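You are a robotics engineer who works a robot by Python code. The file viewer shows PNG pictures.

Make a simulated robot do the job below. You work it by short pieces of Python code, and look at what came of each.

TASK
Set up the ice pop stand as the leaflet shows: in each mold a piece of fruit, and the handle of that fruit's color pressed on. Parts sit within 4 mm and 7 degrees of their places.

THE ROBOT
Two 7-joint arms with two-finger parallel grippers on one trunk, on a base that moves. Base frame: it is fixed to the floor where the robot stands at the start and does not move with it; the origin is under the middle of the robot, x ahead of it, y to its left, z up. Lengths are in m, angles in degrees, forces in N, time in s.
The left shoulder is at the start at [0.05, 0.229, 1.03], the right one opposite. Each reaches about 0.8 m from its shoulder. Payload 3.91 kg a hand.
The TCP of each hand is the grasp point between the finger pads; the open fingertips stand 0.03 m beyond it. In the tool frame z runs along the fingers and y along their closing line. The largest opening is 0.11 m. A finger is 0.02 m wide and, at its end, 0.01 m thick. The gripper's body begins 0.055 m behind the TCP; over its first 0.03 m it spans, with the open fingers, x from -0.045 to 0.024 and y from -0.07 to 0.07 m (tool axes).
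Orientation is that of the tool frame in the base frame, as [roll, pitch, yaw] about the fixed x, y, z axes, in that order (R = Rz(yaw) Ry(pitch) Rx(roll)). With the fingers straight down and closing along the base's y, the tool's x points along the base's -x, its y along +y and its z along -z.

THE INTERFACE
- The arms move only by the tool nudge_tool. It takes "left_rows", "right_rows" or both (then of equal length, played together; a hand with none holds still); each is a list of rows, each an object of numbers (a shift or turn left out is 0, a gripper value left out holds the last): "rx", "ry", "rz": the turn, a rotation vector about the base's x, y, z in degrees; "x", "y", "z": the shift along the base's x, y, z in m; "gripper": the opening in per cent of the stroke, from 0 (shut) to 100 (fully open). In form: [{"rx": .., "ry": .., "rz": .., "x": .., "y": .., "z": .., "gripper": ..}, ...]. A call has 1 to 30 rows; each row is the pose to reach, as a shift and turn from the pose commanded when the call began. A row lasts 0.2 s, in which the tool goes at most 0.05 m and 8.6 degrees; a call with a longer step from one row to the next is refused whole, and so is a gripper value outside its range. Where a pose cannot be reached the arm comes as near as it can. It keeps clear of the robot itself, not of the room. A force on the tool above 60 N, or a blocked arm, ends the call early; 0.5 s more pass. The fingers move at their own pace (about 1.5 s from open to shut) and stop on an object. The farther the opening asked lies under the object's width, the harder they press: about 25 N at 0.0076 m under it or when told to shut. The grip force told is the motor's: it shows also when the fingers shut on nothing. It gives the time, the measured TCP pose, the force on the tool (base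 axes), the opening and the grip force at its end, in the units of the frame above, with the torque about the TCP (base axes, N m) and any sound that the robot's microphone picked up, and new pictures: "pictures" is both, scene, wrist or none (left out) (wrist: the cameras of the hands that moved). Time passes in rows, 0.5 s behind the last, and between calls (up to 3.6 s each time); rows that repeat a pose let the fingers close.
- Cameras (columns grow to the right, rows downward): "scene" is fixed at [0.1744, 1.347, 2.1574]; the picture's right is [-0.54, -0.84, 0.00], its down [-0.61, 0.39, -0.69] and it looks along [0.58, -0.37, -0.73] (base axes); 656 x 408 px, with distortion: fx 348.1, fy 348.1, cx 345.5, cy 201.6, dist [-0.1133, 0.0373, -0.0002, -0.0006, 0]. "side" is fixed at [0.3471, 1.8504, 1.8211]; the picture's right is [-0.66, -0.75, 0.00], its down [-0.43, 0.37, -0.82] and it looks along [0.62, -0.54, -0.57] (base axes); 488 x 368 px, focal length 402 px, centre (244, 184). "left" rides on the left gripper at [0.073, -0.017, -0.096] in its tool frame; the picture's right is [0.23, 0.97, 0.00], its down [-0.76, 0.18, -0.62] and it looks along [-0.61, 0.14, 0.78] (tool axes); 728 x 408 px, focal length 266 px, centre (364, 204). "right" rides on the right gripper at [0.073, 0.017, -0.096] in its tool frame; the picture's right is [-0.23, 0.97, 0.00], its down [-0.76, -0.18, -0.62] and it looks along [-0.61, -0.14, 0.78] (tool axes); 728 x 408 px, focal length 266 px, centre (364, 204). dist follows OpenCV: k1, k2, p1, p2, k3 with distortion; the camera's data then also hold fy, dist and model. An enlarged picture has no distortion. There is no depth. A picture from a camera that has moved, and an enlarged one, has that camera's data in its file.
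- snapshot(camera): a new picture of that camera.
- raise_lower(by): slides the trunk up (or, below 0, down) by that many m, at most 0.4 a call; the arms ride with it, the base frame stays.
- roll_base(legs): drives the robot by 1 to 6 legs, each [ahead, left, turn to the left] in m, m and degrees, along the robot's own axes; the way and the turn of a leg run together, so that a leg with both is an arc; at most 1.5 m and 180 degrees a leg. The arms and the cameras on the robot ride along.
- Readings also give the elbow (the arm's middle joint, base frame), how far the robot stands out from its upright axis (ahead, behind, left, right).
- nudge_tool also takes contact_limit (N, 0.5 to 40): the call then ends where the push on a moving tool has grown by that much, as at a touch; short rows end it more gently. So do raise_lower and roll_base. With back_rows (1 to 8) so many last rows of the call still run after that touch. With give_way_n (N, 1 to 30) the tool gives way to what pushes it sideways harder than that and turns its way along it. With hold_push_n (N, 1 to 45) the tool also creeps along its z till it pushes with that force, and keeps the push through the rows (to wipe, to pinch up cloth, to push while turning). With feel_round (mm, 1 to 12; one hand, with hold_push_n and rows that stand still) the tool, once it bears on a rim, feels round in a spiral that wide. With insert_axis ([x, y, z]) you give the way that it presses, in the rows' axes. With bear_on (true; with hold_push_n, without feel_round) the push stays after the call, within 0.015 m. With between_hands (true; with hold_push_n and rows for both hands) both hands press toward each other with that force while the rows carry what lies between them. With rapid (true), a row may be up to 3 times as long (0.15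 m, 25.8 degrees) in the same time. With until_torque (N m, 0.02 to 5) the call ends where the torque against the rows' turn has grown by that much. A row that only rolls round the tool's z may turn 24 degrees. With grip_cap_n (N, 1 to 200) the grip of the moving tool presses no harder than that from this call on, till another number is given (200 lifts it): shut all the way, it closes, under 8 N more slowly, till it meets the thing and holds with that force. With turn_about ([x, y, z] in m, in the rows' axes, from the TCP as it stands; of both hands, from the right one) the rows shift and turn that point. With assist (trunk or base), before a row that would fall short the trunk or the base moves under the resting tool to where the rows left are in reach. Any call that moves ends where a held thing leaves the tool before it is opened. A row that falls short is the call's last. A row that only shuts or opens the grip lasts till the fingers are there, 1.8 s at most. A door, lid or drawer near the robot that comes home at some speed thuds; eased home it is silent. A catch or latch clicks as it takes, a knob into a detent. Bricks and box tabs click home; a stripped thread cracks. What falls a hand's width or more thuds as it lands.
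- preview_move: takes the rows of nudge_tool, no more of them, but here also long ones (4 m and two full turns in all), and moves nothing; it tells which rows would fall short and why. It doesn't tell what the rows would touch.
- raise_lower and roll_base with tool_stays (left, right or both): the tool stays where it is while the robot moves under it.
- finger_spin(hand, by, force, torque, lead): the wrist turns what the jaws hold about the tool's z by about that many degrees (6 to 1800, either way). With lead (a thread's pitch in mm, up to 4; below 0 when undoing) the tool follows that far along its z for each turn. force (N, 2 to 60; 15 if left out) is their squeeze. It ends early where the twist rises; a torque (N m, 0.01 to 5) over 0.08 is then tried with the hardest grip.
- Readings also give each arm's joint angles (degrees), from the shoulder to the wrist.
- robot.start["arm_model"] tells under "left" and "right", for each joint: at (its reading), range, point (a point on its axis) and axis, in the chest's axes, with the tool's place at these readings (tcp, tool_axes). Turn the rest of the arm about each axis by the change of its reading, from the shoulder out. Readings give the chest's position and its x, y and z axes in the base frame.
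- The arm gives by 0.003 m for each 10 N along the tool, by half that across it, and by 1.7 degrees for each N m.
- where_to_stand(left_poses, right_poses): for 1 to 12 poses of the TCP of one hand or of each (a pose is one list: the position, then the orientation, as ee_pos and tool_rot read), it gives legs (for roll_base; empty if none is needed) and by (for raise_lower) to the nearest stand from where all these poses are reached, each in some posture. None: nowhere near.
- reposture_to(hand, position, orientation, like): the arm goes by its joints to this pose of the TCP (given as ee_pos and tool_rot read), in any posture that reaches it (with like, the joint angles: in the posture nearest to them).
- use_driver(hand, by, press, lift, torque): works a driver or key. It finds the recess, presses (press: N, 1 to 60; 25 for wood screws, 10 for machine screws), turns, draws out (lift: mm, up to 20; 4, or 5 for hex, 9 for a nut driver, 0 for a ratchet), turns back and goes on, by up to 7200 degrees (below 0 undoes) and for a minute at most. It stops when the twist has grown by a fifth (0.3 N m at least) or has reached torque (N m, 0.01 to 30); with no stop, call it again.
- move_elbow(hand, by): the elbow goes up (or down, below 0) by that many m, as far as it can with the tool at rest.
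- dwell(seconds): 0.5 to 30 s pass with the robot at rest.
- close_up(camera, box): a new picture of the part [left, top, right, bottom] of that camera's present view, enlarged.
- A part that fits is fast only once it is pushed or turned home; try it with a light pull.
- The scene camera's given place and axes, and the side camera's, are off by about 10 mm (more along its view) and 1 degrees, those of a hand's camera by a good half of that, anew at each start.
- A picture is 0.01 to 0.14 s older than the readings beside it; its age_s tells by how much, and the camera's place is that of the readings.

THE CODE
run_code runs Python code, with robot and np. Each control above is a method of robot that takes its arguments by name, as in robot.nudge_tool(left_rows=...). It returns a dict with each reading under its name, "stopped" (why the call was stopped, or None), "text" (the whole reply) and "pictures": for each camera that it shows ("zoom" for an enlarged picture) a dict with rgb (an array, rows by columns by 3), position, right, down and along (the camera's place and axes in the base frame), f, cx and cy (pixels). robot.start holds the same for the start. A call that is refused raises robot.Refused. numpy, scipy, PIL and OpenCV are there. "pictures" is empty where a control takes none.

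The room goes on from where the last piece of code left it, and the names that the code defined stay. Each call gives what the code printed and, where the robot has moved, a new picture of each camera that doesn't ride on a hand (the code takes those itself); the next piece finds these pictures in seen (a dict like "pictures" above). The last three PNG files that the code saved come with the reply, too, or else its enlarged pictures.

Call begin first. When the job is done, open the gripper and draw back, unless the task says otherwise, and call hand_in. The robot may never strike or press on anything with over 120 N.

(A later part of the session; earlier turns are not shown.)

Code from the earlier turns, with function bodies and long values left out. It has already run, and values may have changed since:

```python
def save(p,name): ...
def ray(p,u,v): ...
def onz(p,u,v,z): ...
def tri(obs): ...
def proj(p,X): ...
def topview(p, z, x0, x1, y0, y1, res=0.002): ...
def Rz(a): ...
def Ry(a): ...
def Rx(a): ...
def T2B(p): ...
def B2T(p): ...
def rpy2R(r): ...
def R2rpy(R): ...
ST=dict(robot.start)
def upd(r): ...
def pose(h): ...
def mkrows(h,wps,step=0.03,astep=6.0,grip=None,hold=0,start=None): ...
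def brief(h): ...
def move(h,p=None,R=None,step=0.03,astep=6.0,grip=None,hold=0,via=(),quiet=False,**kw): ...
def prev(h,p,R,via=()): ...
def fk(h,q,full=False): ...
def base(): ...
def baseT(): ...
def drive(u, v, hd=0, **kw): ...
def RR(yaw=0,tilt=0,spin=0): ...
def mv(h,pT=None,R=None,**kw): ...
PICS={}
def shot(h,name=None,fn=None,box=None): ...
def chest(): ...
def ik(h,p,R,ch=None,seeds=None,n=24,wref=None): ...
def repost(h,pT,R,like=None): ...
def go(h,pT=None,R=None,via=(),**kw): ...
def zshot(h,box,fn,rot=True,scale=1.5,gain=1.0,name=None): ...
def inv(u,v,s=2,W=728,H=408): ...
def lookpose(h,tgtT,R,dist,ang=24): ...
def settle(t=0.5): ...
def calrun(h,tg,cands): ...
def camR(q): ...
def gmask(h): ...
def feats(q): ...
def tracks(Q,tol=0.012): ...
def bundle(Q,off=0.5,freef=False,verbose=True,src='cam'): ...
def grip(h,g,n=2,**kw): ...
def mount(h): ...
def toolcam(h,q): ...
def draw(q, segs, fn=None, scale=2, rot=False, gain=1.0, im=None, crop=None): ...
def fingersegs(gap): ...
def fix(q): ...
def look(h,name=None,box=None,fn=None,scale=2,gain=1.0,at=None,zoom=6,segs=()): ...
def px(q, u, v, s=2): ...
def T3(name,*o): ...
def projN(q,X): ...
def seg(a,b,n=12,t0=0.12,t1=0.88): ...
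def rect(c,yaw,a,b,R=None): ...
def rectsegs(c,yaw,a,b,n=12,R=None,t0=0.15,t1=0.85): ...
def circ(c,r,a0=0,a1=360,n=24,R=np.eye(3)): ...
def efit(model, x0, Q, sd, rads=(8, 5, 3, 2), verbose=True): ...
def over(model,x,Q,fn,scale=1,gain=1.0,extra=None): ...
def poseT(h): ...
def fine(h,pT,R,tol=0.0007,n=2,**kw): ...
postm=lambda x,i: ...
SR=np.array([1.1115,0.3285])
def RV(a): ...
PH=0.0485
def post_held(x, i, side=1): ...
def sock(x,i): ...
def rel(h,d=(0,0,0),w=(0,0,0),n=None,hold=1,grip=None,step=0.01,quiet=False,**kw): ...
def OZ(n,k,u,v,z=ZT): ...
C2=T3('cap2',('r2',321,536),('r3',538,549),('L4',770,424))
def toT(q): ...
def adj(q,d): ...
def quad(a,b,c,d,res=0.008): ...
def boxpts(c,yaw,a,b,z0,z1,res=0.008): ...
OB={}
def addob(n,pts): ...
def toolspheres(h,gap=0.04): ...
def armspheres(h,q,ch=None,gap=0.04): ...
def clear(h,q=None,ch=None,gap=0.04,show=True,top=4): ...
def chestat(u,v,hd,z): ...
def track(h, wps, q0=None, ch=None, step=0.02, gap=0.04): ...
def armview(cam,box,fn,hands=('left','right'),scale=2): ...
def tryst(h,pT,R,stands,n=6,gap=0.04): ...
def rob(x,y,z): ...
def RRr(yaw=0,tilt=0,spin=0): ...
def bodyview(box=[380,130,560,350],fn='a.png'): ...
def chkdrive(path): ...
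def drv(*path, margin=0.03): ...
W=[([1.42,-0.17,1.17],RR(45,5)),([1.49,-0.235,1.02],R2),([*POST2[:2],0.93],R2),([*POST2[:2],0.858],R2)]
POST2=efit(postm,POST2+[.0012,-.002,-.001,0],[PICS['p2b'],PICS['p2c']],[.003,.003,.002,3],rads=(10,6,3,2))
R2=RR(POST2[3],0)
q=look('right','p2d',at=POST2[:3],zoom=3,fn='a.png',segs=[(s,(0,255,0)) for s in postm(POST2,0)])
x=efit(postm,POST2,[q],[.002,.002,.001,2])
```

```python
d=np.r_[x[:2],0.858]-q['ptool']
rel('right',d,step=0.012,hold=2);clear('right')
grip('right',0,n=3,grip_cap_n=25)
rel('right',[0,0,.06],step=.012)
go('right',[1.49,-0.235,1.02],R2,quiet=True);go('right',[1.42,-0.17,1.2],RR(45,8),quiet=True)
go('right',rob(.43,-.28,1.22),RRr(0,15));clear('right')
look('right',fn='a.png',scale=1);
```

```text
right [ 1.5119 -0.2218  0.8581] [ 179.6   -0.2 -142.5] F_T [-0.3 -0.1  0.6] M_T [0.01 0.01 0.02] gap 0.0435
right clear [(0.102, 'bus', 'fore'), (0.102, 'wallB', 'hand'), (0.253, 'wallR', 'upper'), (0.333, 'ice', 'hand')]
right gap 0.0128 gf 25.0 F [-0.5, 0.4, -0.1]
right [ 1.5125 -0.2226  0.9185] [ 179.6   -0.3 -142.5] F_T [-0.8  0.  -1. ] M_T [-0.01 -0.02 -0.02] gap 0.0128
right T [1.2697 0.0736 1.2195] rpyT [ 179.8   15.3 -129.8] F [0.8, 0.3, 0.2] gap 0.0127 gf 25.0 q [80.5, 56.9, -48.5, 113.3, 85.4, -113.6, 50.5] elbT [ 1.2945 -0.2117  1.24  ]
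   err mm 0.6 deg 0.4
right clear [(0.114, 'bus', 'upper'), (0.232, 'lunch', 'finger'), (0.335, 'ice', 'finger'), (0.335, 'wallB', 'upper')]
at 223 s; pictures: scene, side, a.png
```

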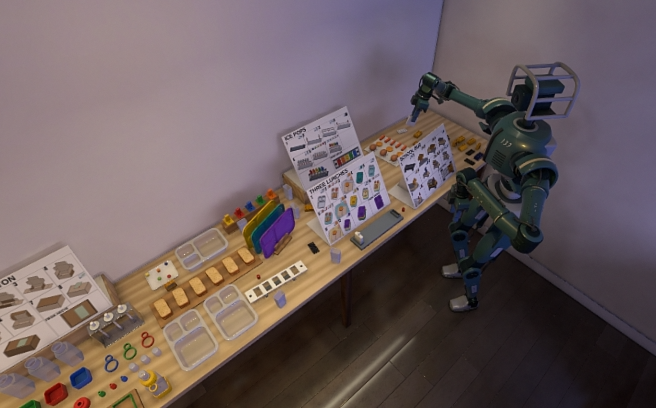

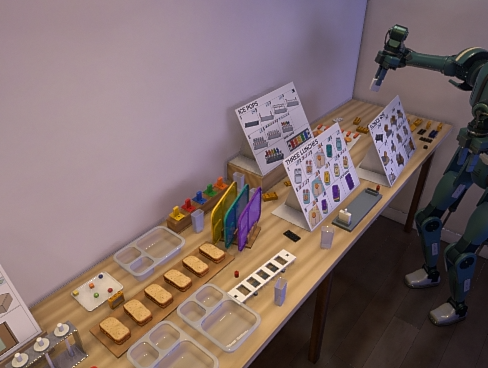

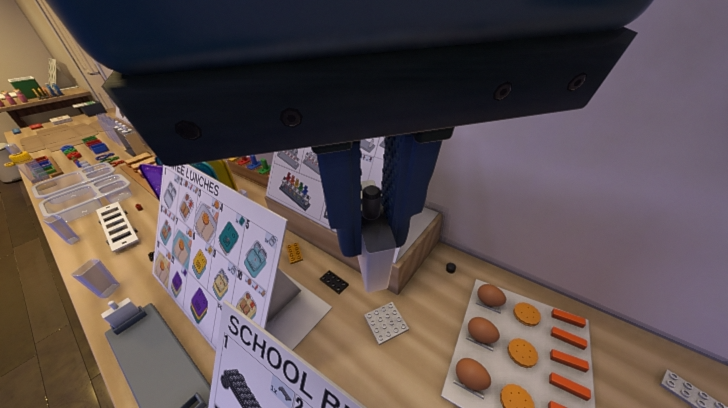

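```python
settle();look('right','c2b',at=C2,zoom=6)
drv((0.68,0.2,50),(0.68,0.2,0),(0.68,0.53,0))
go('right',[1.09,0.3285,1.05],RR(0,0),quiet=True)
fine('right',[*SR,0.894],RR(0,0));clear('right')
def heldpost(h,S,x0=None):
    q=look(h,'i2',at=[S[0]-.01,S[1],0.862],zoom=2.4);side=1 if h=='left' else -1
    c0=q['ptool']+q['Rtool']@[0,0,0.007]
    m=lambda x,i:post_held(x,i,side)
    xp=efit(m,[*c0,0,0,0],[q],[.001,.001,.001,.7,.7,.7],rads=(10,6,3,2));print('tool',q['ptool'],R2rpy(q['Rtool']),'bottom',xp[:3]+RV(xp[3:])@[0,0,-PH])
    draw(q,[(s,(0,255,0)) for s in m(xp,0)]+[(s,(255,255,0)) for s in rectsegs([*S,.8168],0,.0525,.0225,t0=0,t1=1)+rectsegs([*S,.8295],0,.0525,.0225,t0=0,t1=1)],'a.png',2,True,1.5);return xp
xp=heldpost('right',SR)
```

```text
drive worst (0.111, 'bus', 'upper', 'right')
baseT (array([0.6773, 0.2021]), 49.800000000000004) stands [0.462, 0.295, 0.566, 0.554] chest z 1.2557
baseT (array([0.6803, 0.2035]), -0.7000000000000011) stands [0.462, 0.295, 0.566, 0.554] chest z 1.2549
baseT (array([0.6749, 0.528 ]), 0.29999999999999893) stands [0.462, 0.295, 0.566, 0.554] chest z 1.2545
right T [1.1129 0.326  0.8932] rpyT [-179.6    0.  -179.9] F [0.6, 0.1, 0.5] gap 0.0127 gf 25.0 q [58.3, 44.9, -80.4, 99.5, 65.6, -81.1, 55.0] elbT [0.9264 0.0978 1.1399]
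right clear [(0.034, 'bus', 'hand'), (0.086, 'lunch', 'finger'), (0.33, 'ice', 'hand'), (0.527, 'wallB', 'hand')]
fit [ 1.1142  0.3264  0.8869 -0.2237 -0.049  -0.4259] med res px 0.03 n 75
tool [1.1131 0.3263 0.8937] [np.float64(-179.59807901662433), np.float64(0.029583557076967273), np.float64(179.98661478772186)] bottom [1.1143 0.3262 0.8384]
at 239 s; pictures: scene, side, a.png
```

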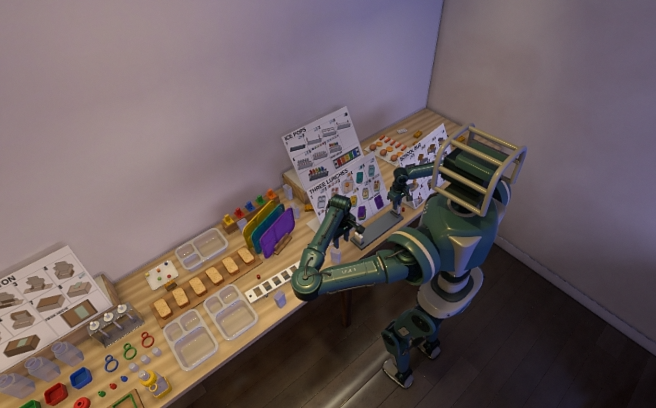

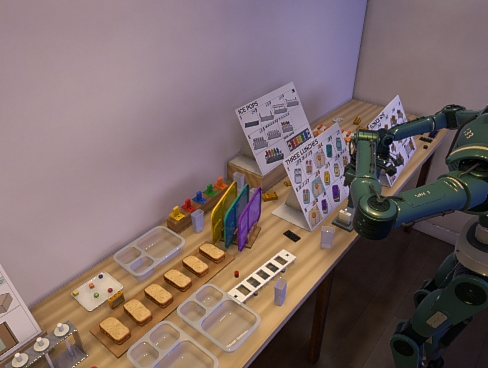

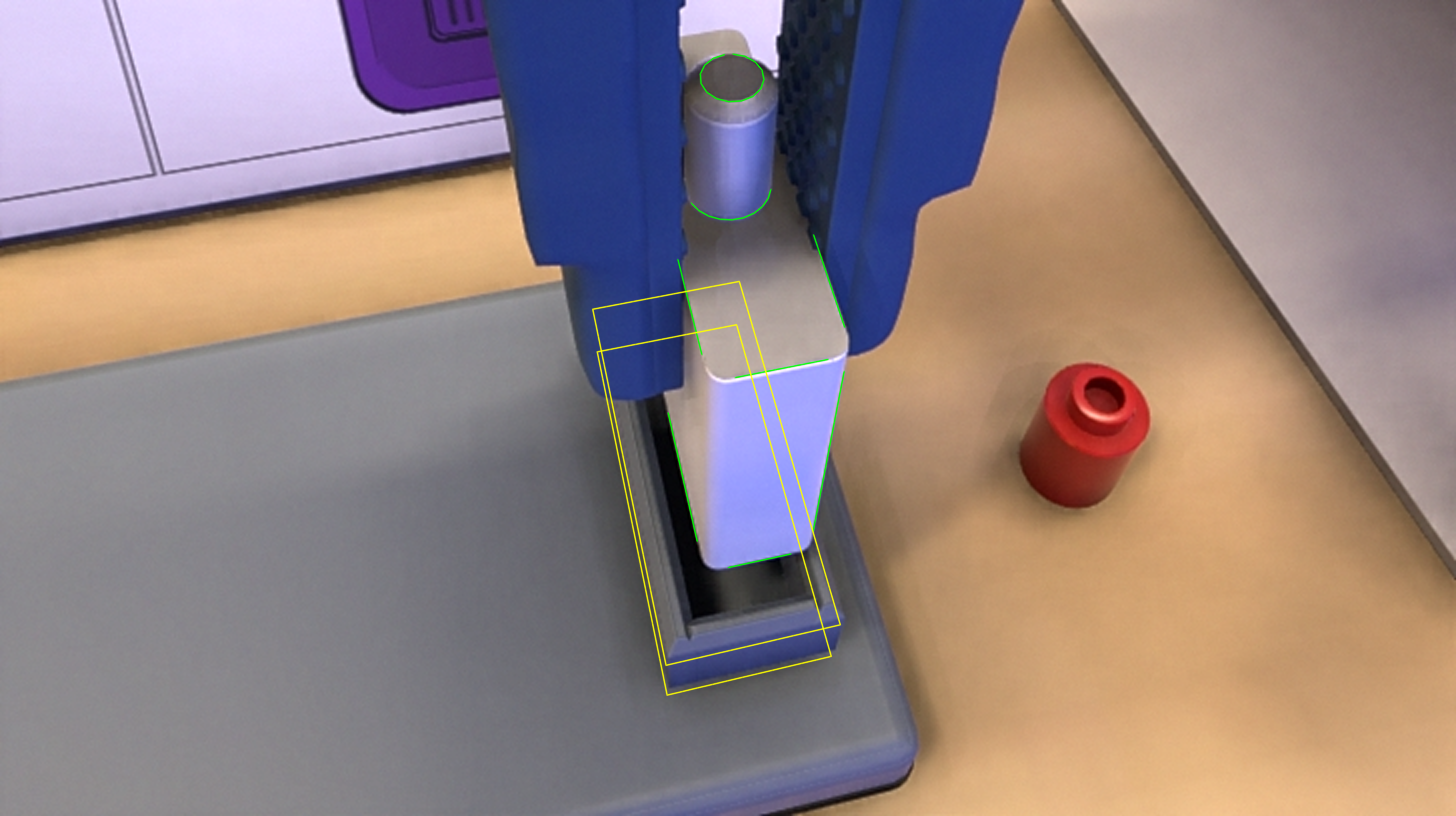

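```python
q=PICS['i2'];a=onz(*px(q,668,687),.8168);b=onz(*px(q,835,648),.8168);s=(a+b)/2+[.02625,0,0];print(s)
d=s-(xp[:3]+RV(xp[3:])@[0,0,-PH]);print(d)
rel('right',[d[0],d[1],-.003],[0,0,.3],hold=2);settle()
xp=heldpost('right',SR)
```

```text
[1.1124 0.3279 0.8168]
[-0.0019  0.0017 -0.0216]
right [1.1107 0.3286 0.8906] [-179.6    0.  -179.6] F_T [ 0.6  0.4 -0.6] M_T [-0.01  0.03  0.01] gap 0.0127
fit [ 1.1122  0.3284  0.8839 -0.2776 -0.0957  0.0222] med res px 0.23 n 75
tool [1.1111 0.3283 0.8907] [np.float64(-179.57339779126346), np.float64(0.060845142194385436), np.float64(-179.56161465519418)] bottom [1.1123 0.3282 0.8354]
at 241 s; pictures: scene, side, a.png
```

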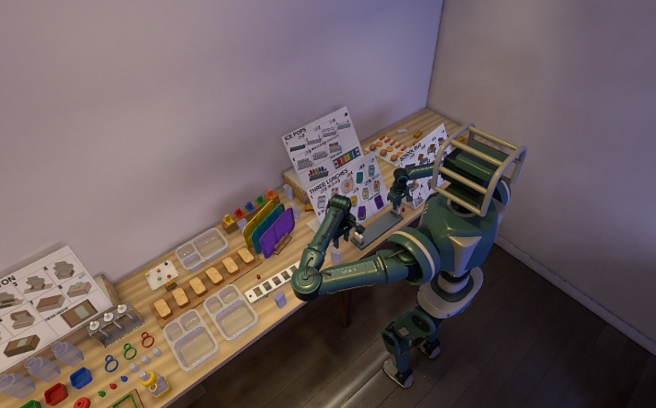

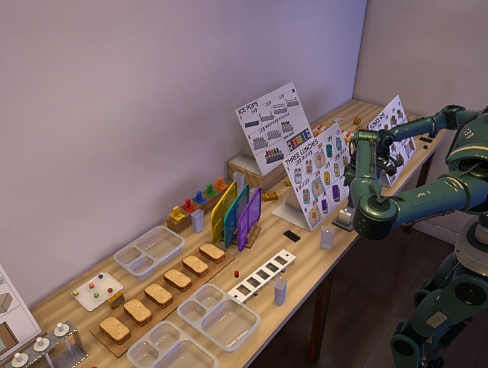

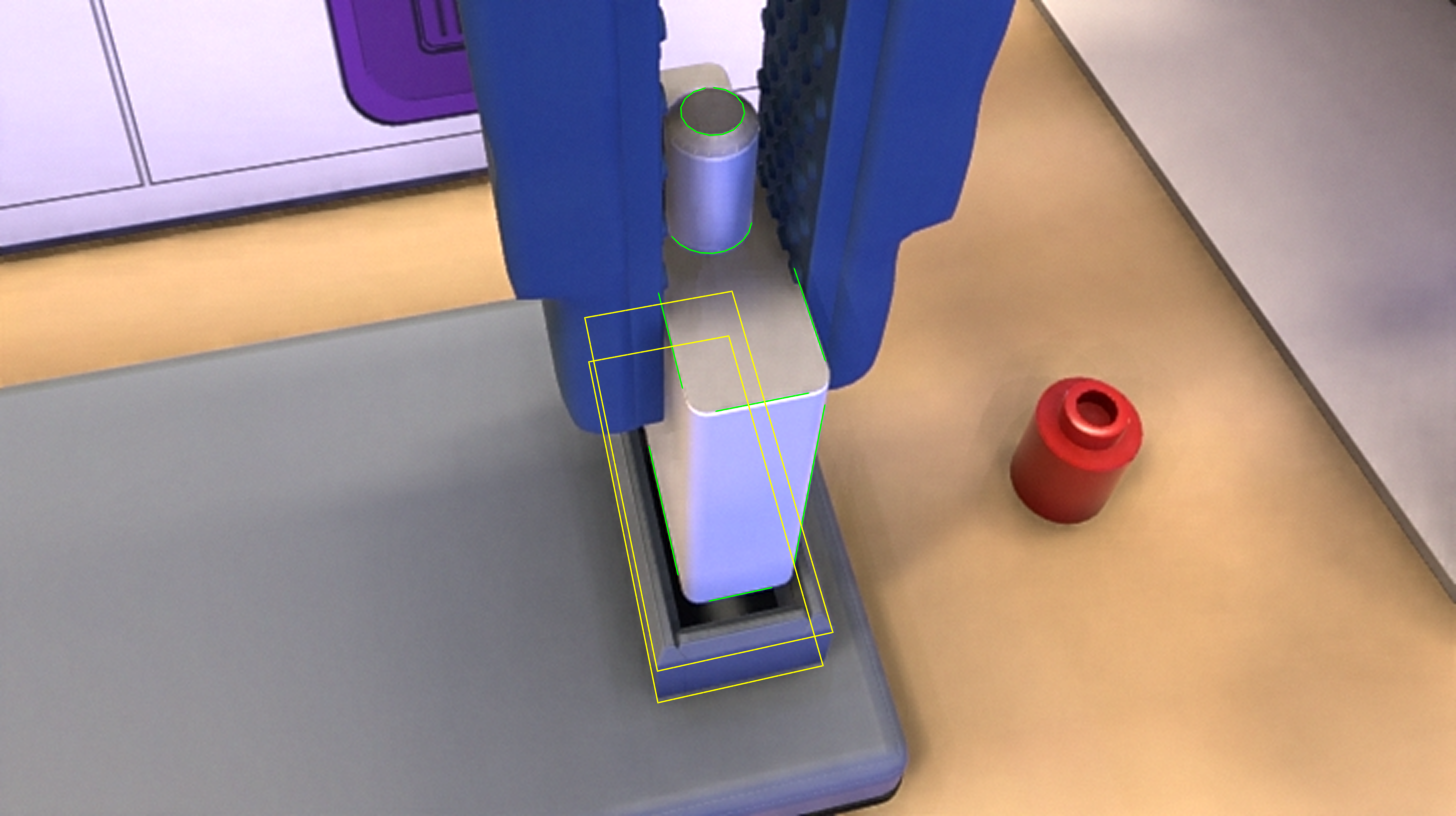

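```python
r=rel('right',[-.0002,0,-.024],step=0.0015,contact_limit=8)
z=poseT('right')[0][2]
if z<0.8745:
    rel('right',[0,0,-.003],step=.001,contact_limit=12)
    grip('right',35,n=3);rel('right',[0,0,.08],step=0.015);settle()
    q=look('right','i6',at=[*SR,0.85],zoom=3,fn='a.png',gain=1.2)
    x=efit(postm,[*SR,.8655,0],[q],[.002,.002,.0005,2])
```

```text
STOPPED: stopped in row 17 (right hand): the force on the tool changed by as much as was asked; the commanded pose now lies on the row's line, as far along as the tool got
right [1.1108 0.3287 0.8722] [-179.6    0.  -179.6] F_T [0.4 0.3 0.7] M_T [ 0.    0.03 -0.01] gap 0.0127
right [1.1108 0.3286 0.8721] [-179.7   -0.1 -179.6] F_T [0.  0.  6.9] M_T [ 0.02  0.15 -0.03] gap 0.0127
right gap 0.0392 gf 0.1 F [0.3, 0.6, 0.5]
right [1.112  0.3288 0.9508] [-179.7   -0.1 -179.6] F_T [0.6 0.4 0.5] M_T [-0.02 -0.02  0.02] gap 0.0392
fit [1.1128 0.3279 0.8664 0.4925] med res px 0.02 n 48
at 249 s; pictures: scene, side, a.png
```

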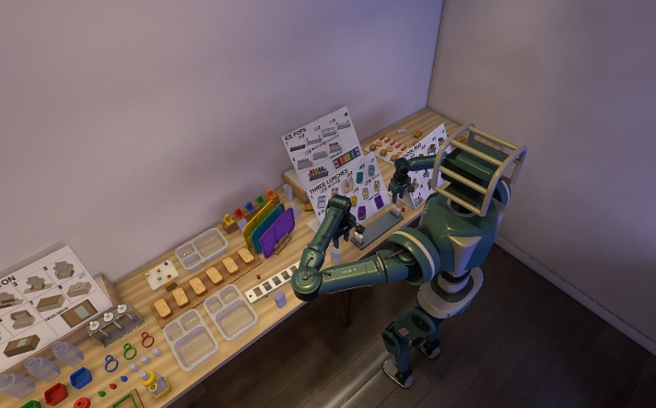

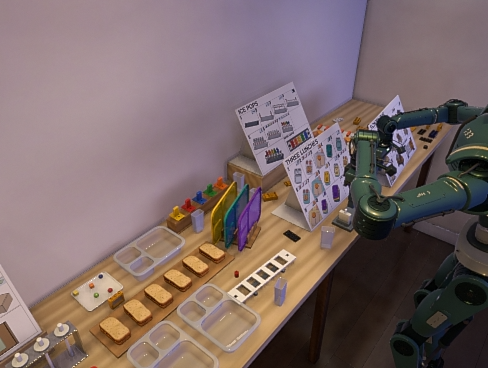

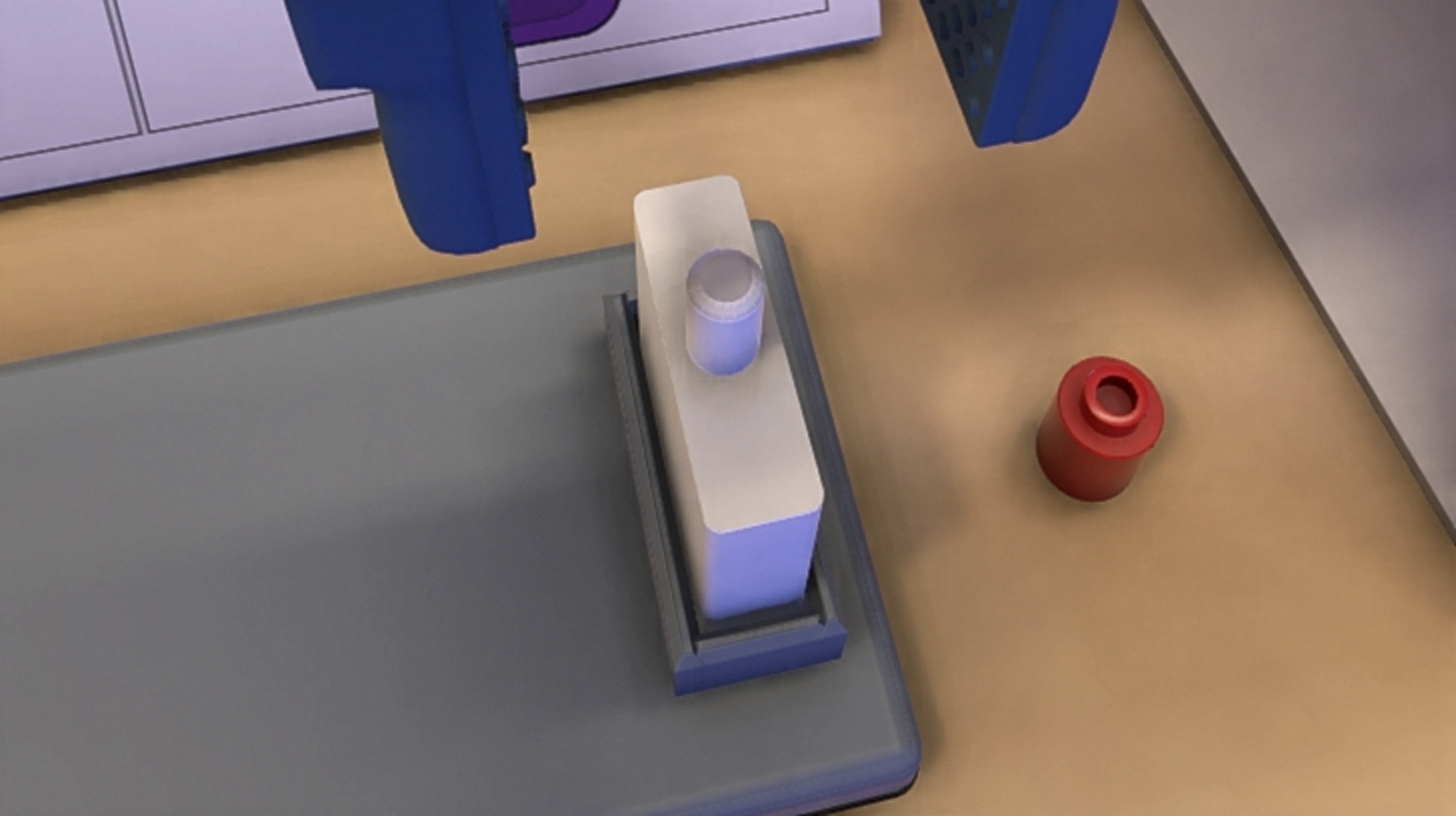

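```python
go('right',[1.02,0.27,1.1],RR(0,0),quiet=True)
draw(PICS['rRa'],[],'a.png',2,True);draw(PICS['rLb'],[],'b.png',2,True);
```

```text
at 251 s; pictures: scene, side, a.png, b.png
```

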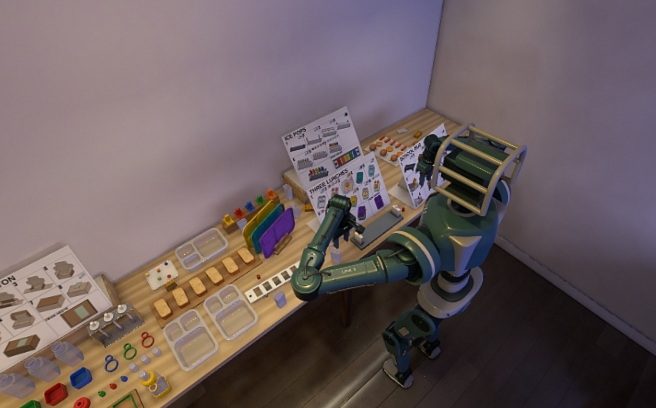

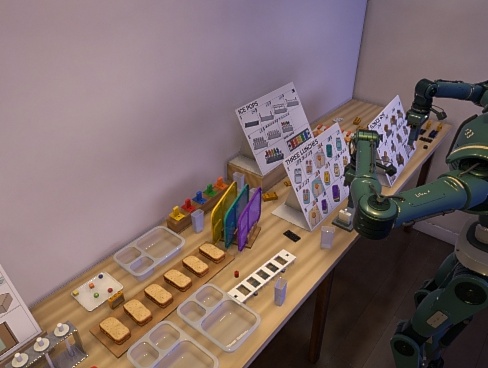

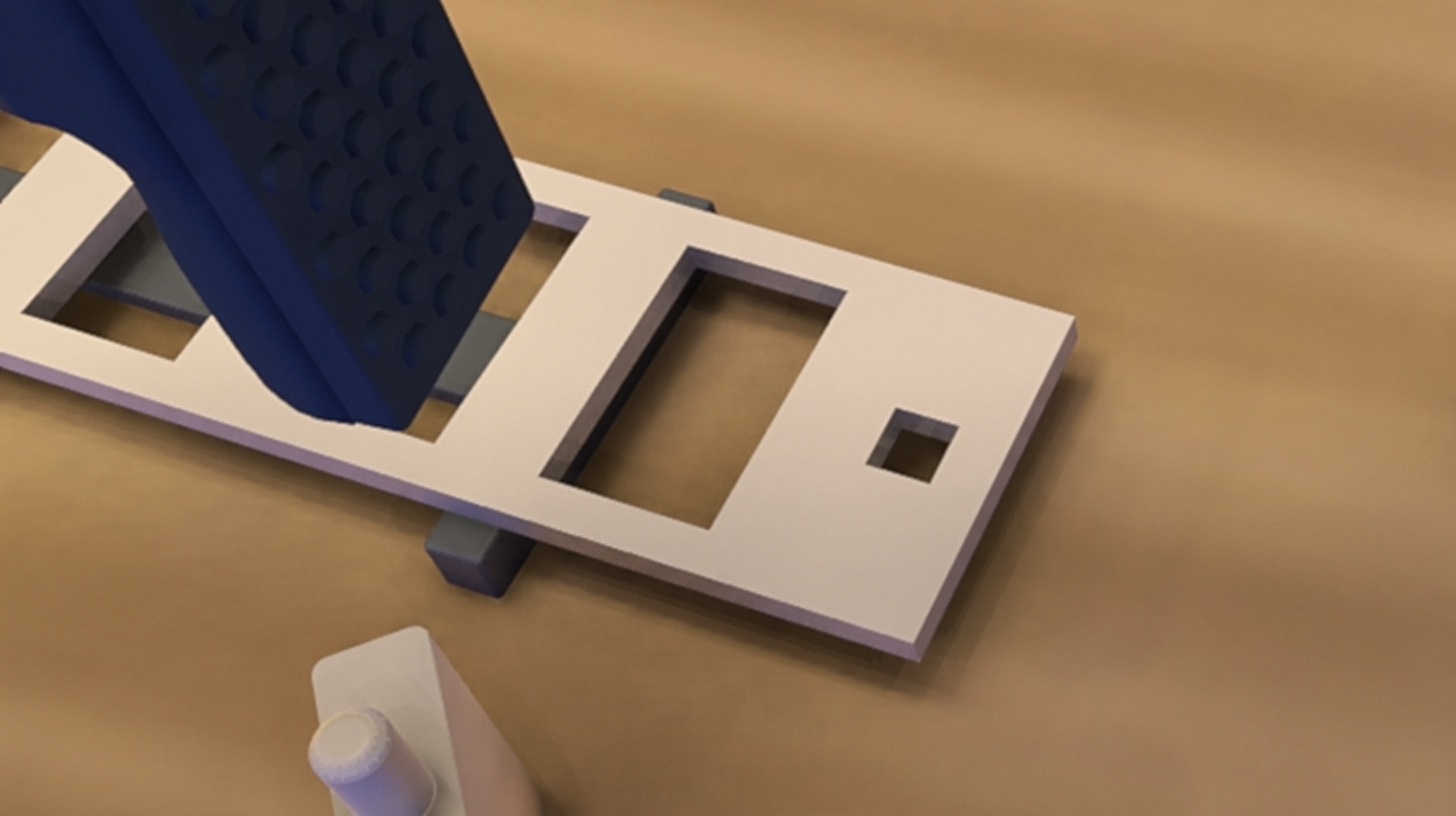

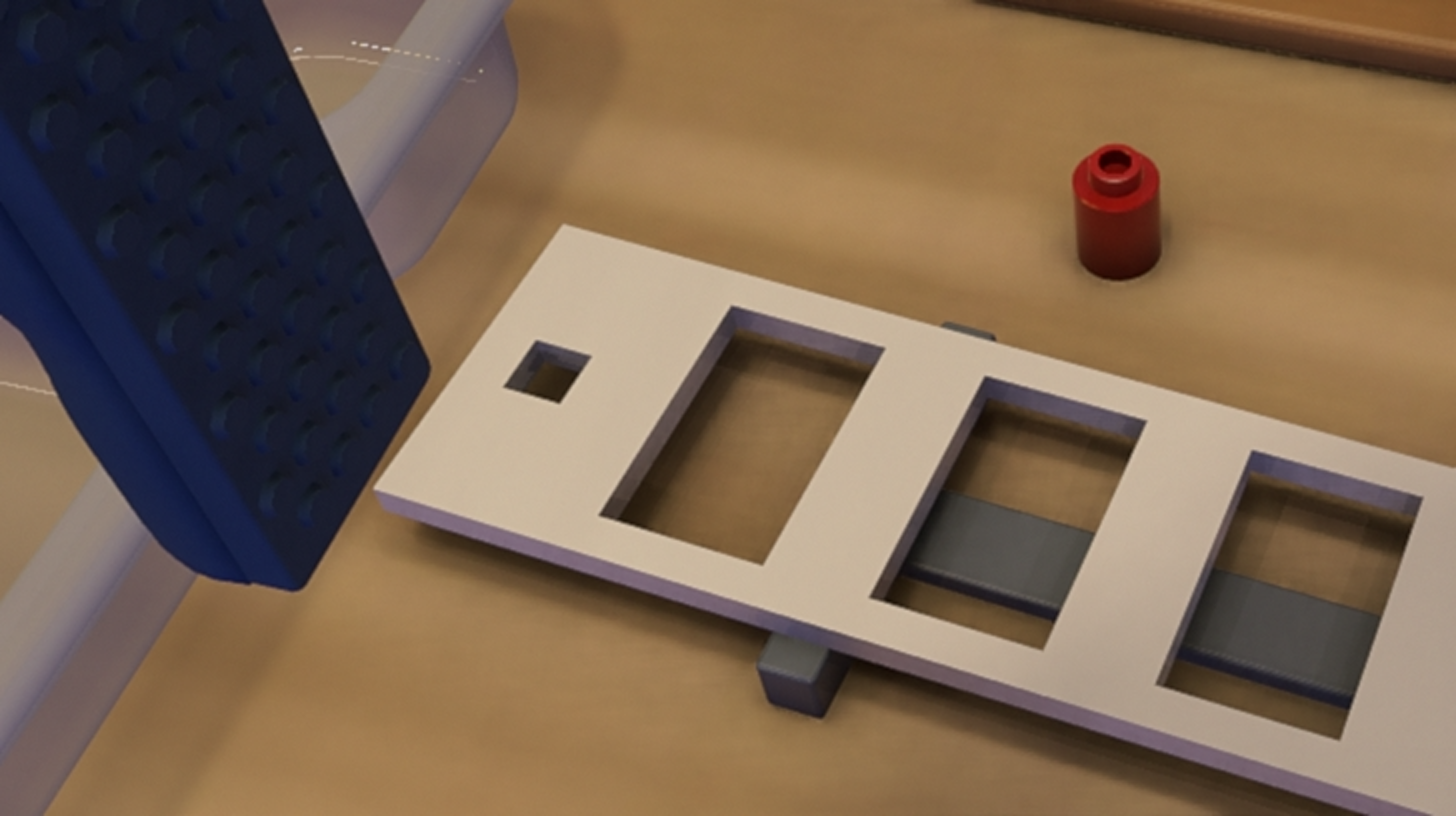

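```python
zr=0.8195
A=[OZ('',*a,zr) for a in[('rLb',563,224),('rLb',374,490),('rRa',1075,317),('rRa',915,645)]]
for a in[('rLb',733,306),('rLb',885,348),('rLb',763,565),('rLb',599,516),('rLb',986,377),('rLb',537,340),('rLb',592,356),('rLb',561,403),('rLb',502,387)]: OZ('',*a,zr)
c=np.mean(A,0);d=(A[0]+A[1]-A[2]-A[3])/2;yaw=np.degrees(np.arctan2(d[1],d[0]))-90;print(c,yaw,np.linalg.norm(d),np.linalg.norm(A[0]-A[1]))
def rackm(c,R,dims,wins=range(-2,3),holes=(-1,1),outer=True,n=10):
    Wd,L,wa,wb,pitch,hs,hp=dims;o=[];c=np.array(c)
    if outer: o+=rectsegs(c,0,Wd,L,30,R,.02,.98)
    for k in wins:o+=rectsegs(c+R@[0,k*pitch,0],0,wa,wb,n,R)
    for k in holes:o+=rectsegs(c+R@[0,k*hp,0],0,hs,hs,n,R)
    return o
m=lambda x,i:rackm(x[:3],Rz(x[3]),x[4:],[(-2,),(0,1,2),(-2,-1,1,2)][i],[(-1,),(1,),(-1,1)][i])
Q=[PICS['rRa'],PICS['rLb'],PICS['k2']]
RK=efit(m,[*c,yaw,.06,.285,.042,.027,.044,.0105,.128],Q,[.002,.002,.002,1]+[.002]*7,rads=(8,5,3,2))
over(m,RK,Q[:2],'a.png')
print(onz(*px(PICS['rLb'],381,508),0.8135),A[1]);print(onz(*px(PICS['rRa'],920,662),0.8135),A[3])
```

```text
[1.2344 1.1398 0.8195]
 [1.1757 1.1448 0.8195]
 [1.2089 0.8565 0.8195]
 [1.1502 0.8615 0.8195]
 [1.2242 1.1045 0.8195]
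 [1.2218 1.0769 0.8195]
 [1.1772 1.0808 0.8195]
 [1.1796 1.1087 0.8195]
 [1.22   1.0589 0.8195]
 [1.2096 1.1331 0.8195]
 [1.2086 1.1229 0.8195]
 [1.1985 1.1237 0.8195]
 [1.1992 1.1344 0.8195]
[1.1923 1.0007 0.8195] -5.147757772438126 0.2844225891647104 0.058875541497517676
fit [ 1.1927  1.001   0.8192 -5.1665  0.059   0.2846  0.0449  0.027   0.0459  0.0103  0.1283] med res px 0.21 n 681
[1.1762 1.1458 0.8135] [1.1757 1.1448 0.8195]
[1.1504 0.8618 0.8135] [1.1502 0.8615 0.8195]
at 251 s; pictures: a.png
```

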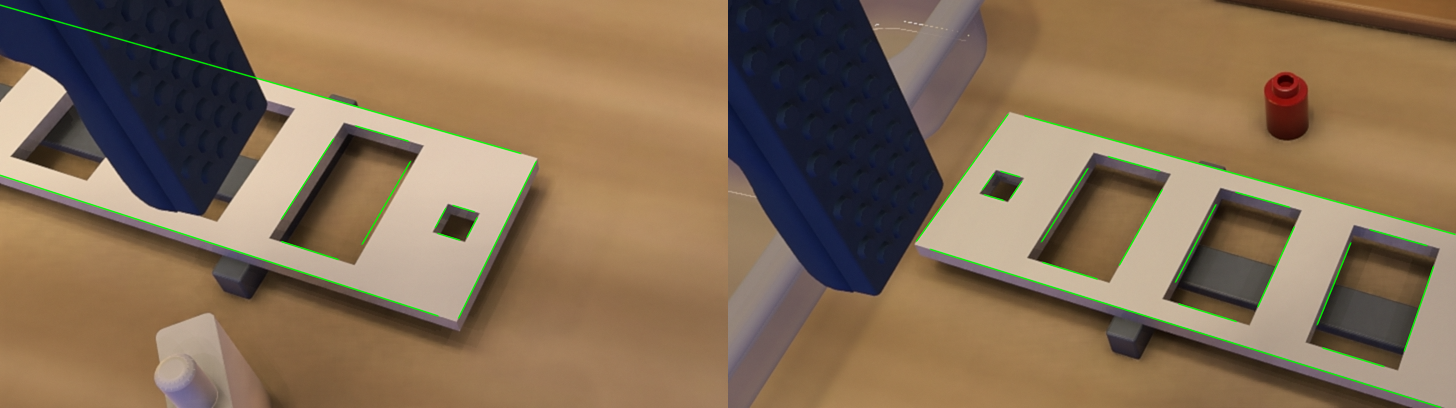

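```python
DIM=[.059,.2846,.0449,.028,.046,.0103,.1281]
addob('moldA',boxpts((1.093,1.046),0,.05,.05,.8,.885));addob('moldB',boxpts((1.105,.732),0,.05,.05,.8,.885))
addob('lidsrough',boxpts((1.42,.95),0,.2,.27,.8,.98))
drv((0.72,0.76,0))
Rk=RR(RK[3]-90,0)
track('left',[([1.17,1.0,1.02],Rk),([*RK[:2],0.837],Rk)],gap=.08)
go('left',[1.17,1.0,1.02],Rk,grip=76)
go('left',[*RK[:2],0.90],Rk,hold=2);settle()
q=look('left','rk1',at=RK[:3],zoom=1.8)
mk=lambda x,i:rackm(x[:3],Rz(x[3]),DIM,(-1,0,1),(),False)
x=efit(mk,RK[:4],[q],[.002,.002,.001,1]);print(q['ptool'],R2rpy(q['Rtool']))
draw(q,[(s,(0,255,0)) for s in mk(x,0)],'a.png',2,True);
```

```text
drive worst (0.17, 'bus', 'finger', 'right')
baseT (array([0.7189, 0.7631]), 0.09999999999999964) stands [0.387, 0.295, 0.566, 0.575] chest z 1.2617
 track left err 0.0 worst (0.014, 'moldA', 'hand') end q [ 63.  41. -94.  82.  72. -67. -50.] elbow [0.987  1.1825 1.1499] end [(0.014, 'moldA', 'hand'), (0.054, 'lidsrough', 'hand'), (0.203, 'moldB', 'hand')]
left T [1.1703 0.9986 1.019 ] rpyT [-179.8    0.2   84.8] F [-0.6, 0.0, 0.3] gap 0.0834 gf 0.0 q [79.0, 51.3, -85.2, 104.1, 82.8, -88.0, -43.0] elbT [0.975  1.2225 1.2188]
   err mm 1.8 deg 0.3
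left T [1.1931 1.0015 0.9009] rpyT [-180.    -0.2   84.8] F [-0.4, 0.5, 0.5] gap 0.0834 gf 0.1 q [69.0, 45.0, -90.8, 90.8, 74.3, -74.8, -47.5] elbT [0.9852 1.1993 1.1747]
   err mm 1.1 deg 0.2
fit [ 1.1939  1.0019  0.8196 -5.0729] med res px 0.23 n 120
[1.1933 1.0014 0.9012] [np.float64(179.88934668466842), np.float64(-0.18695140770872032), np.float64(84.8779791611782)]
at 259 s; pictures: scene, side, a.png
```

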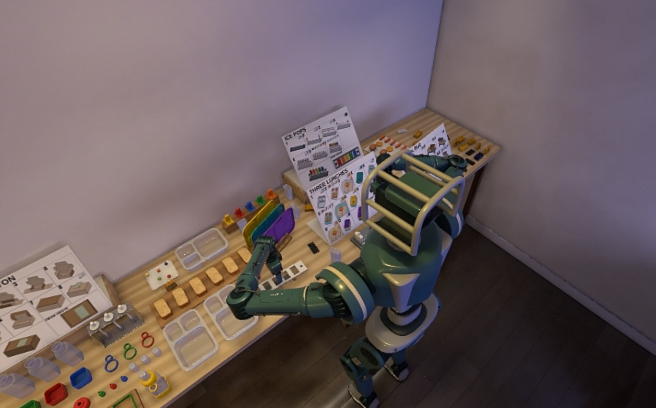

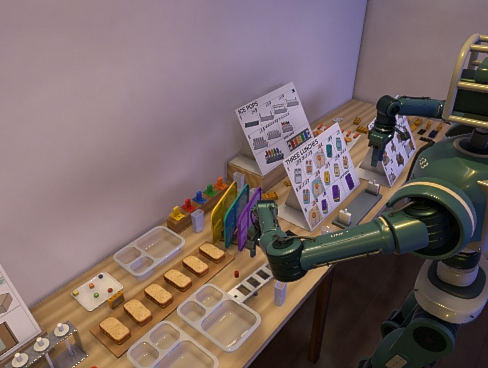

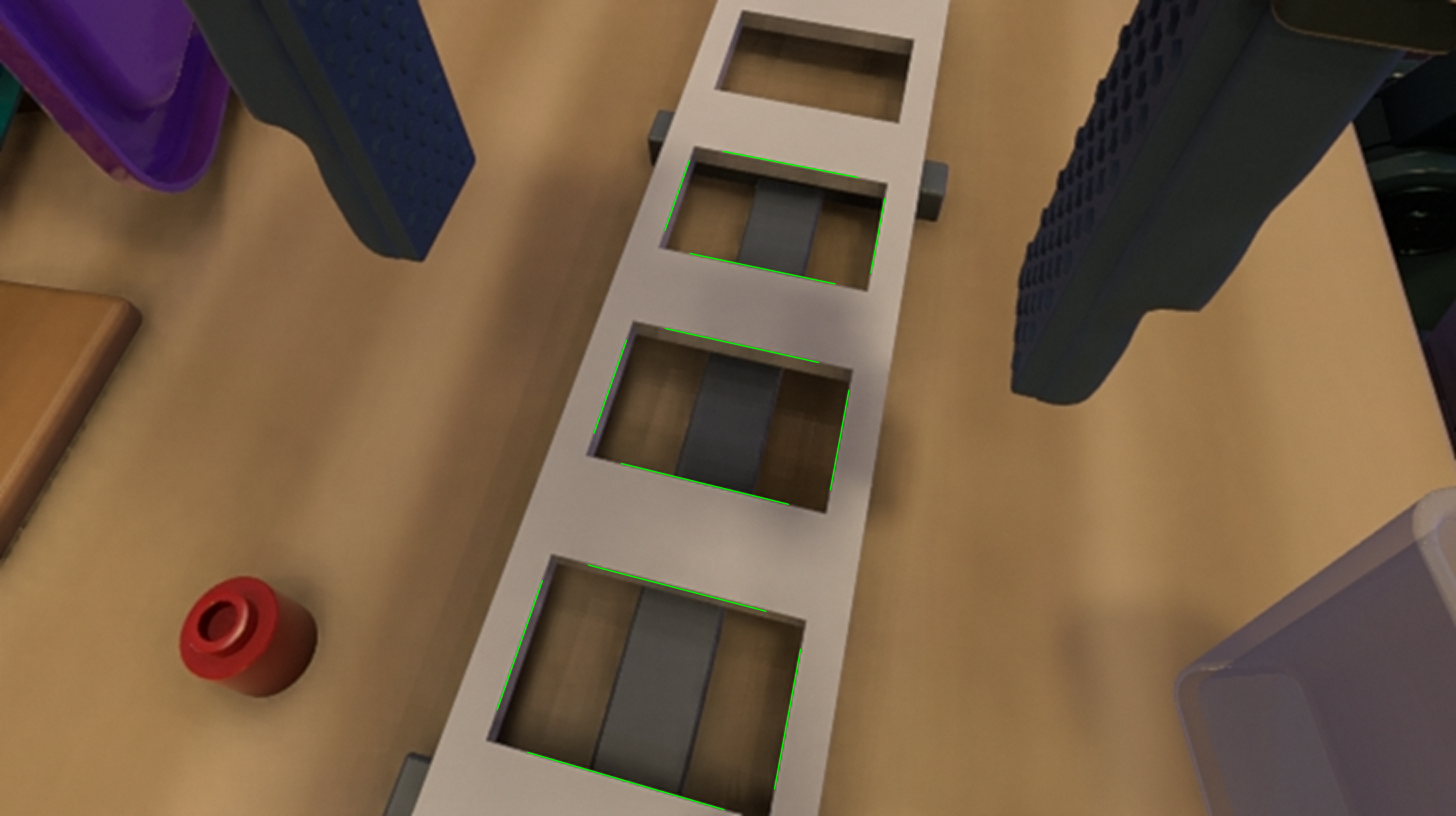

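```python
d=np.r_[x[:2],0.8385]-q['ptool']
rel('left',d,step=0.01,hold=2,contact_limit=5)
grip('left',0,n=3,grip_cap_n=20)
rel('left',[0,0,.02],step=.005)
settle();q=look('left','rk2',at=poseT('left')[0]-[0,0,.02],zoom=1.6)
mk6=lambda x,i:rackm(x[:3],RV(x[3:6]),DIM,(-1,0,1),(),False)
c=q['ptool']-[0,0,.019]
x=efit(mk6,[*c,0,0,RK[3]],[q],[.002,.002,.002,1,1,1]);print(q['ptool'],R2rpy(q['Rtool']))
draw(q,[(s,(0,255,0)) for s in mk6(x,0)],'a.png',2,True);
```

```text
left [1.1945 1.003  0.8387] [179.9  -0.2  84.8] F_T [ 0.1 -0.2 -0.3] M_T [0.02 0.01 0.03] gap 0.0834
left gap 0.0579 gf 20.0 F [-0.8, -0.1, -0.7]
left [1.1959 1.0022 0.8592] [179.9  -0.2  84.8] F_T [-0.2 -0.2 -1. ] M_T [ 0.03 -0.01  0.  ] gap 0.0579
fit [ 1.1952  1.0021  0.8391  0.2279 -0.1624 -5.0792] med res px 0.24 n 109
[1.1954 1.0026 0.8588] [np.float64(179.93510148842628), np.float64(-0.2009082381342894), np.float64(84.81708080231)]
at 266 s; pictures: scene, side, a.png
```

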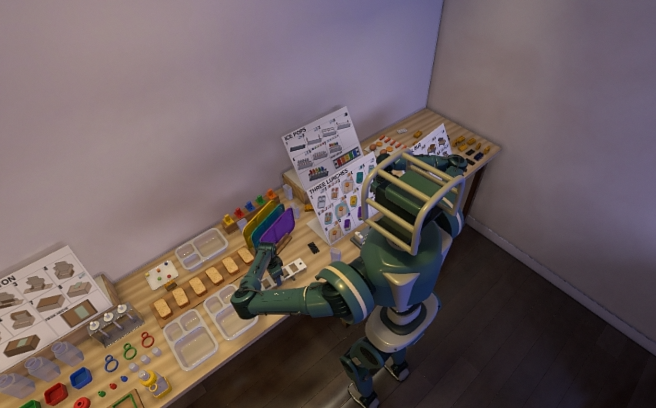

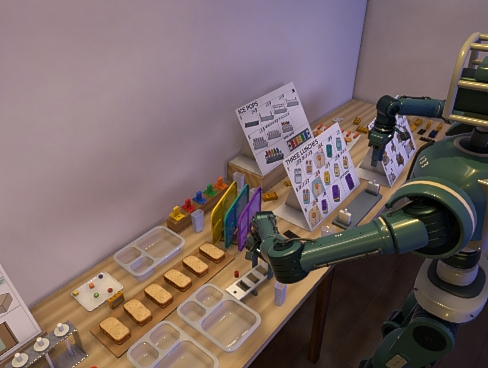

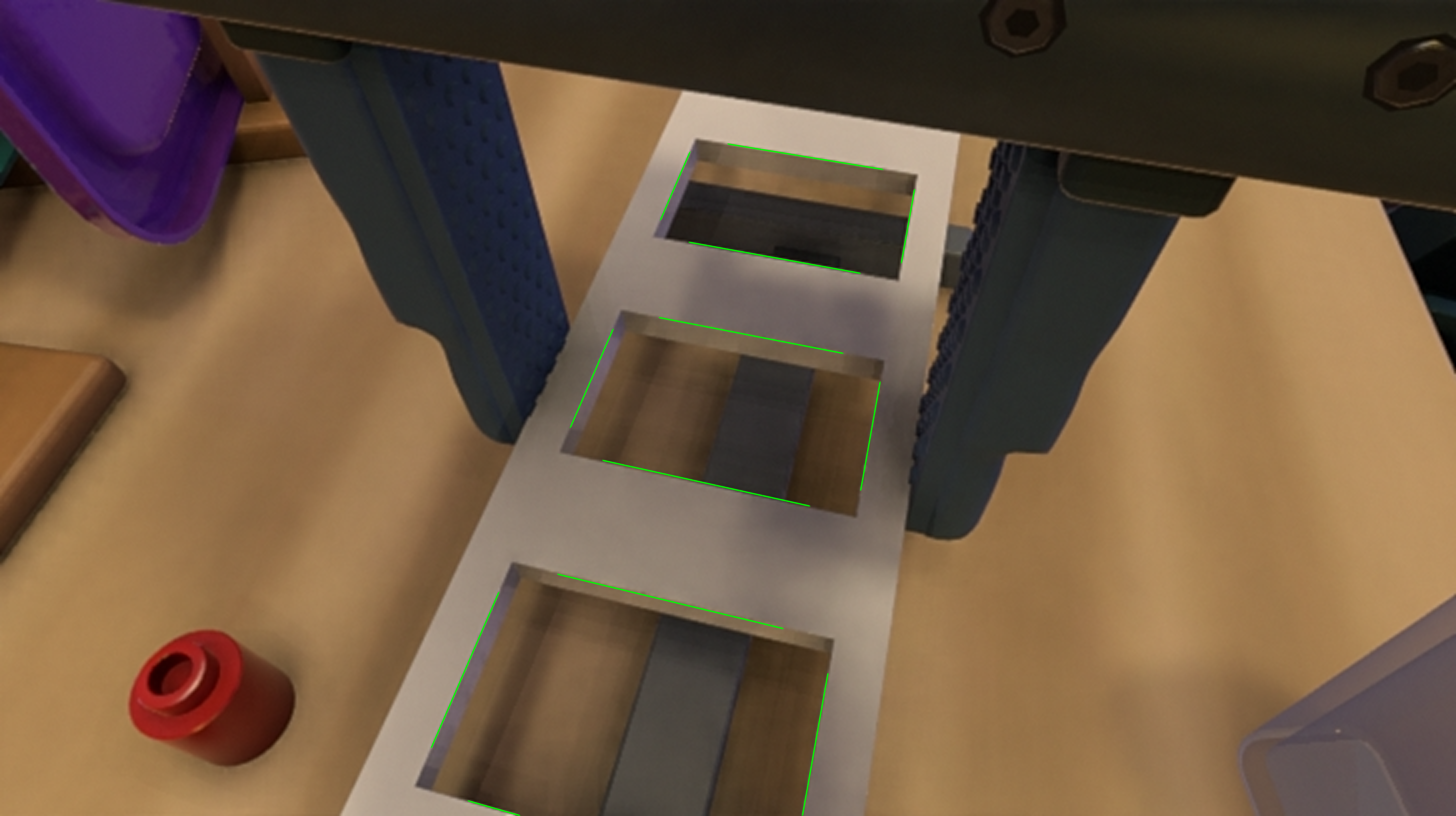

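```python
INH=(q['Rtool'].T@(x[:3]-q['ptool']),q['Rtool'].T@RV(x[3:6]));print(INH)
del OB['lidsrough']
rel('left',[0,0,.12],step=.015)
go('left',[1.14,1.0,0.98],RR(-90,0),step=.015,quiet=True)
drv((0.69,0.40,0))
go('left',[1.1128,0.4561,0.98],RR(-90,0),step=.015,quiet=True)
go('left',[1.1128,0.4561,0.92],RR(-90,0),step=.01,hold=2);clear('left',gap=.06)
Rv=RR(25,0)
track('right',[([1.04,0.24,1.02],Rv)])
```

```text
(array([-0.0005, -0.0002,  0.0197]), array([[ 0.0018,  1.    , -0.0006],
       [ 1.    , -0.0018, -0.0015],
       [-0.0015, -0.0006, -1.    ]]))
left [1.1947 1.0015 0.9782] [-180.    -0.2   84.8] F_T [-0.2 -0.7 -0.7] M_T [-0.02 -0.03  0.05] gap 0.0579
drive worst (0.061, 'moldB', 'finger', 'left')
baseT (array([0.6913, 0.407 ]), 0.29999999999999893) stands [0.478, 0.295, 0.532, 0.575] chest z 1.2585
left T [1.1133 0.4564 0.9199] rpyT [180.    0.   89.9] F [0.8, -1.0, -0.6] gap 0.0579 gf 19.1 q [69.3, 22.7, -91.4, 95.8, 69.9, -82.7, -16.0] elbT [1.0115 0.7369 1.1543]
   err mm 0.6 deg 0.1
left clear [(0.066, 'lunch', 'finger'), (0.183, 'bus', 'hand'), (0.195, 'moldB', 'hand'), (0.312, 'ice', 'hand')]
 track right err 0.0 worst (0.1, 'bus', 'finger') end q [ 67.  49. -74. 127.  77. -97.  51.] elbow [ 0.9469 -0.0441  1.1781] end [(0.1, 'bus', 'finger'), (0.212, 'lunch', 'finger'), (0.422, 'ice', 'hand')]
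at 277 s; pictures: scene, side
```

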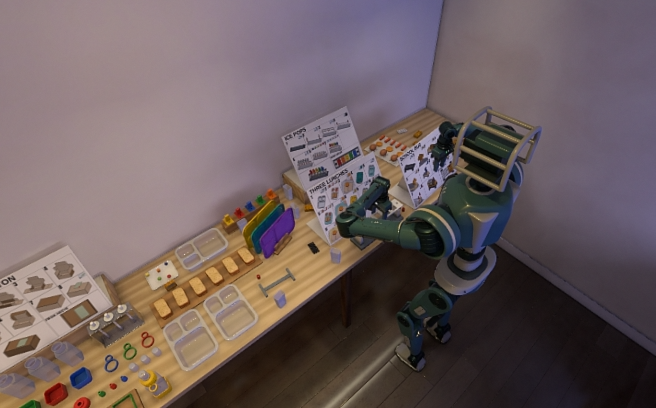

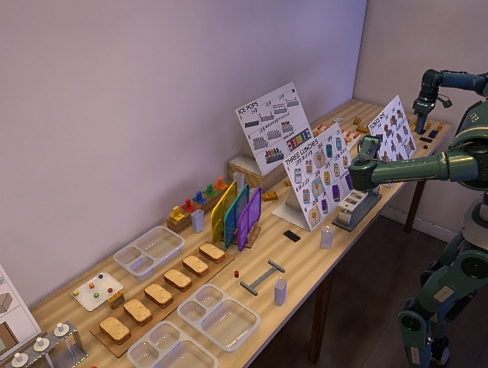

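```python
go('right',[1.04,0.25,1.02],RR(25,0),grip=100);settle()
PL=np.array([1.113,0.5843,.8825]);PR=np.array([1.1127,0.328,.8825])
look('right','o0',fn='a.png')
look('right','o1',at=PR,zoom=5,fn='b.png');look('right','o2',at=PL,zoom=5,fn='c.png');
```

```text
right T [1.04   0.2502 1.0193] rpyT [ 180.     0.1 -154.9] F [-0.7, -0.4, 1.3] gap 0.1097 gf 0.0 q [66.2, 47.0, -74.0, 126.7, 75.9, -97.9, 51.9] elbT [ 0.9526 -0.0363  1.1699]
   err mm 0.7 deg 0.1
at 279 s; pictures: scene, side, a.png, b.png, c.png
```

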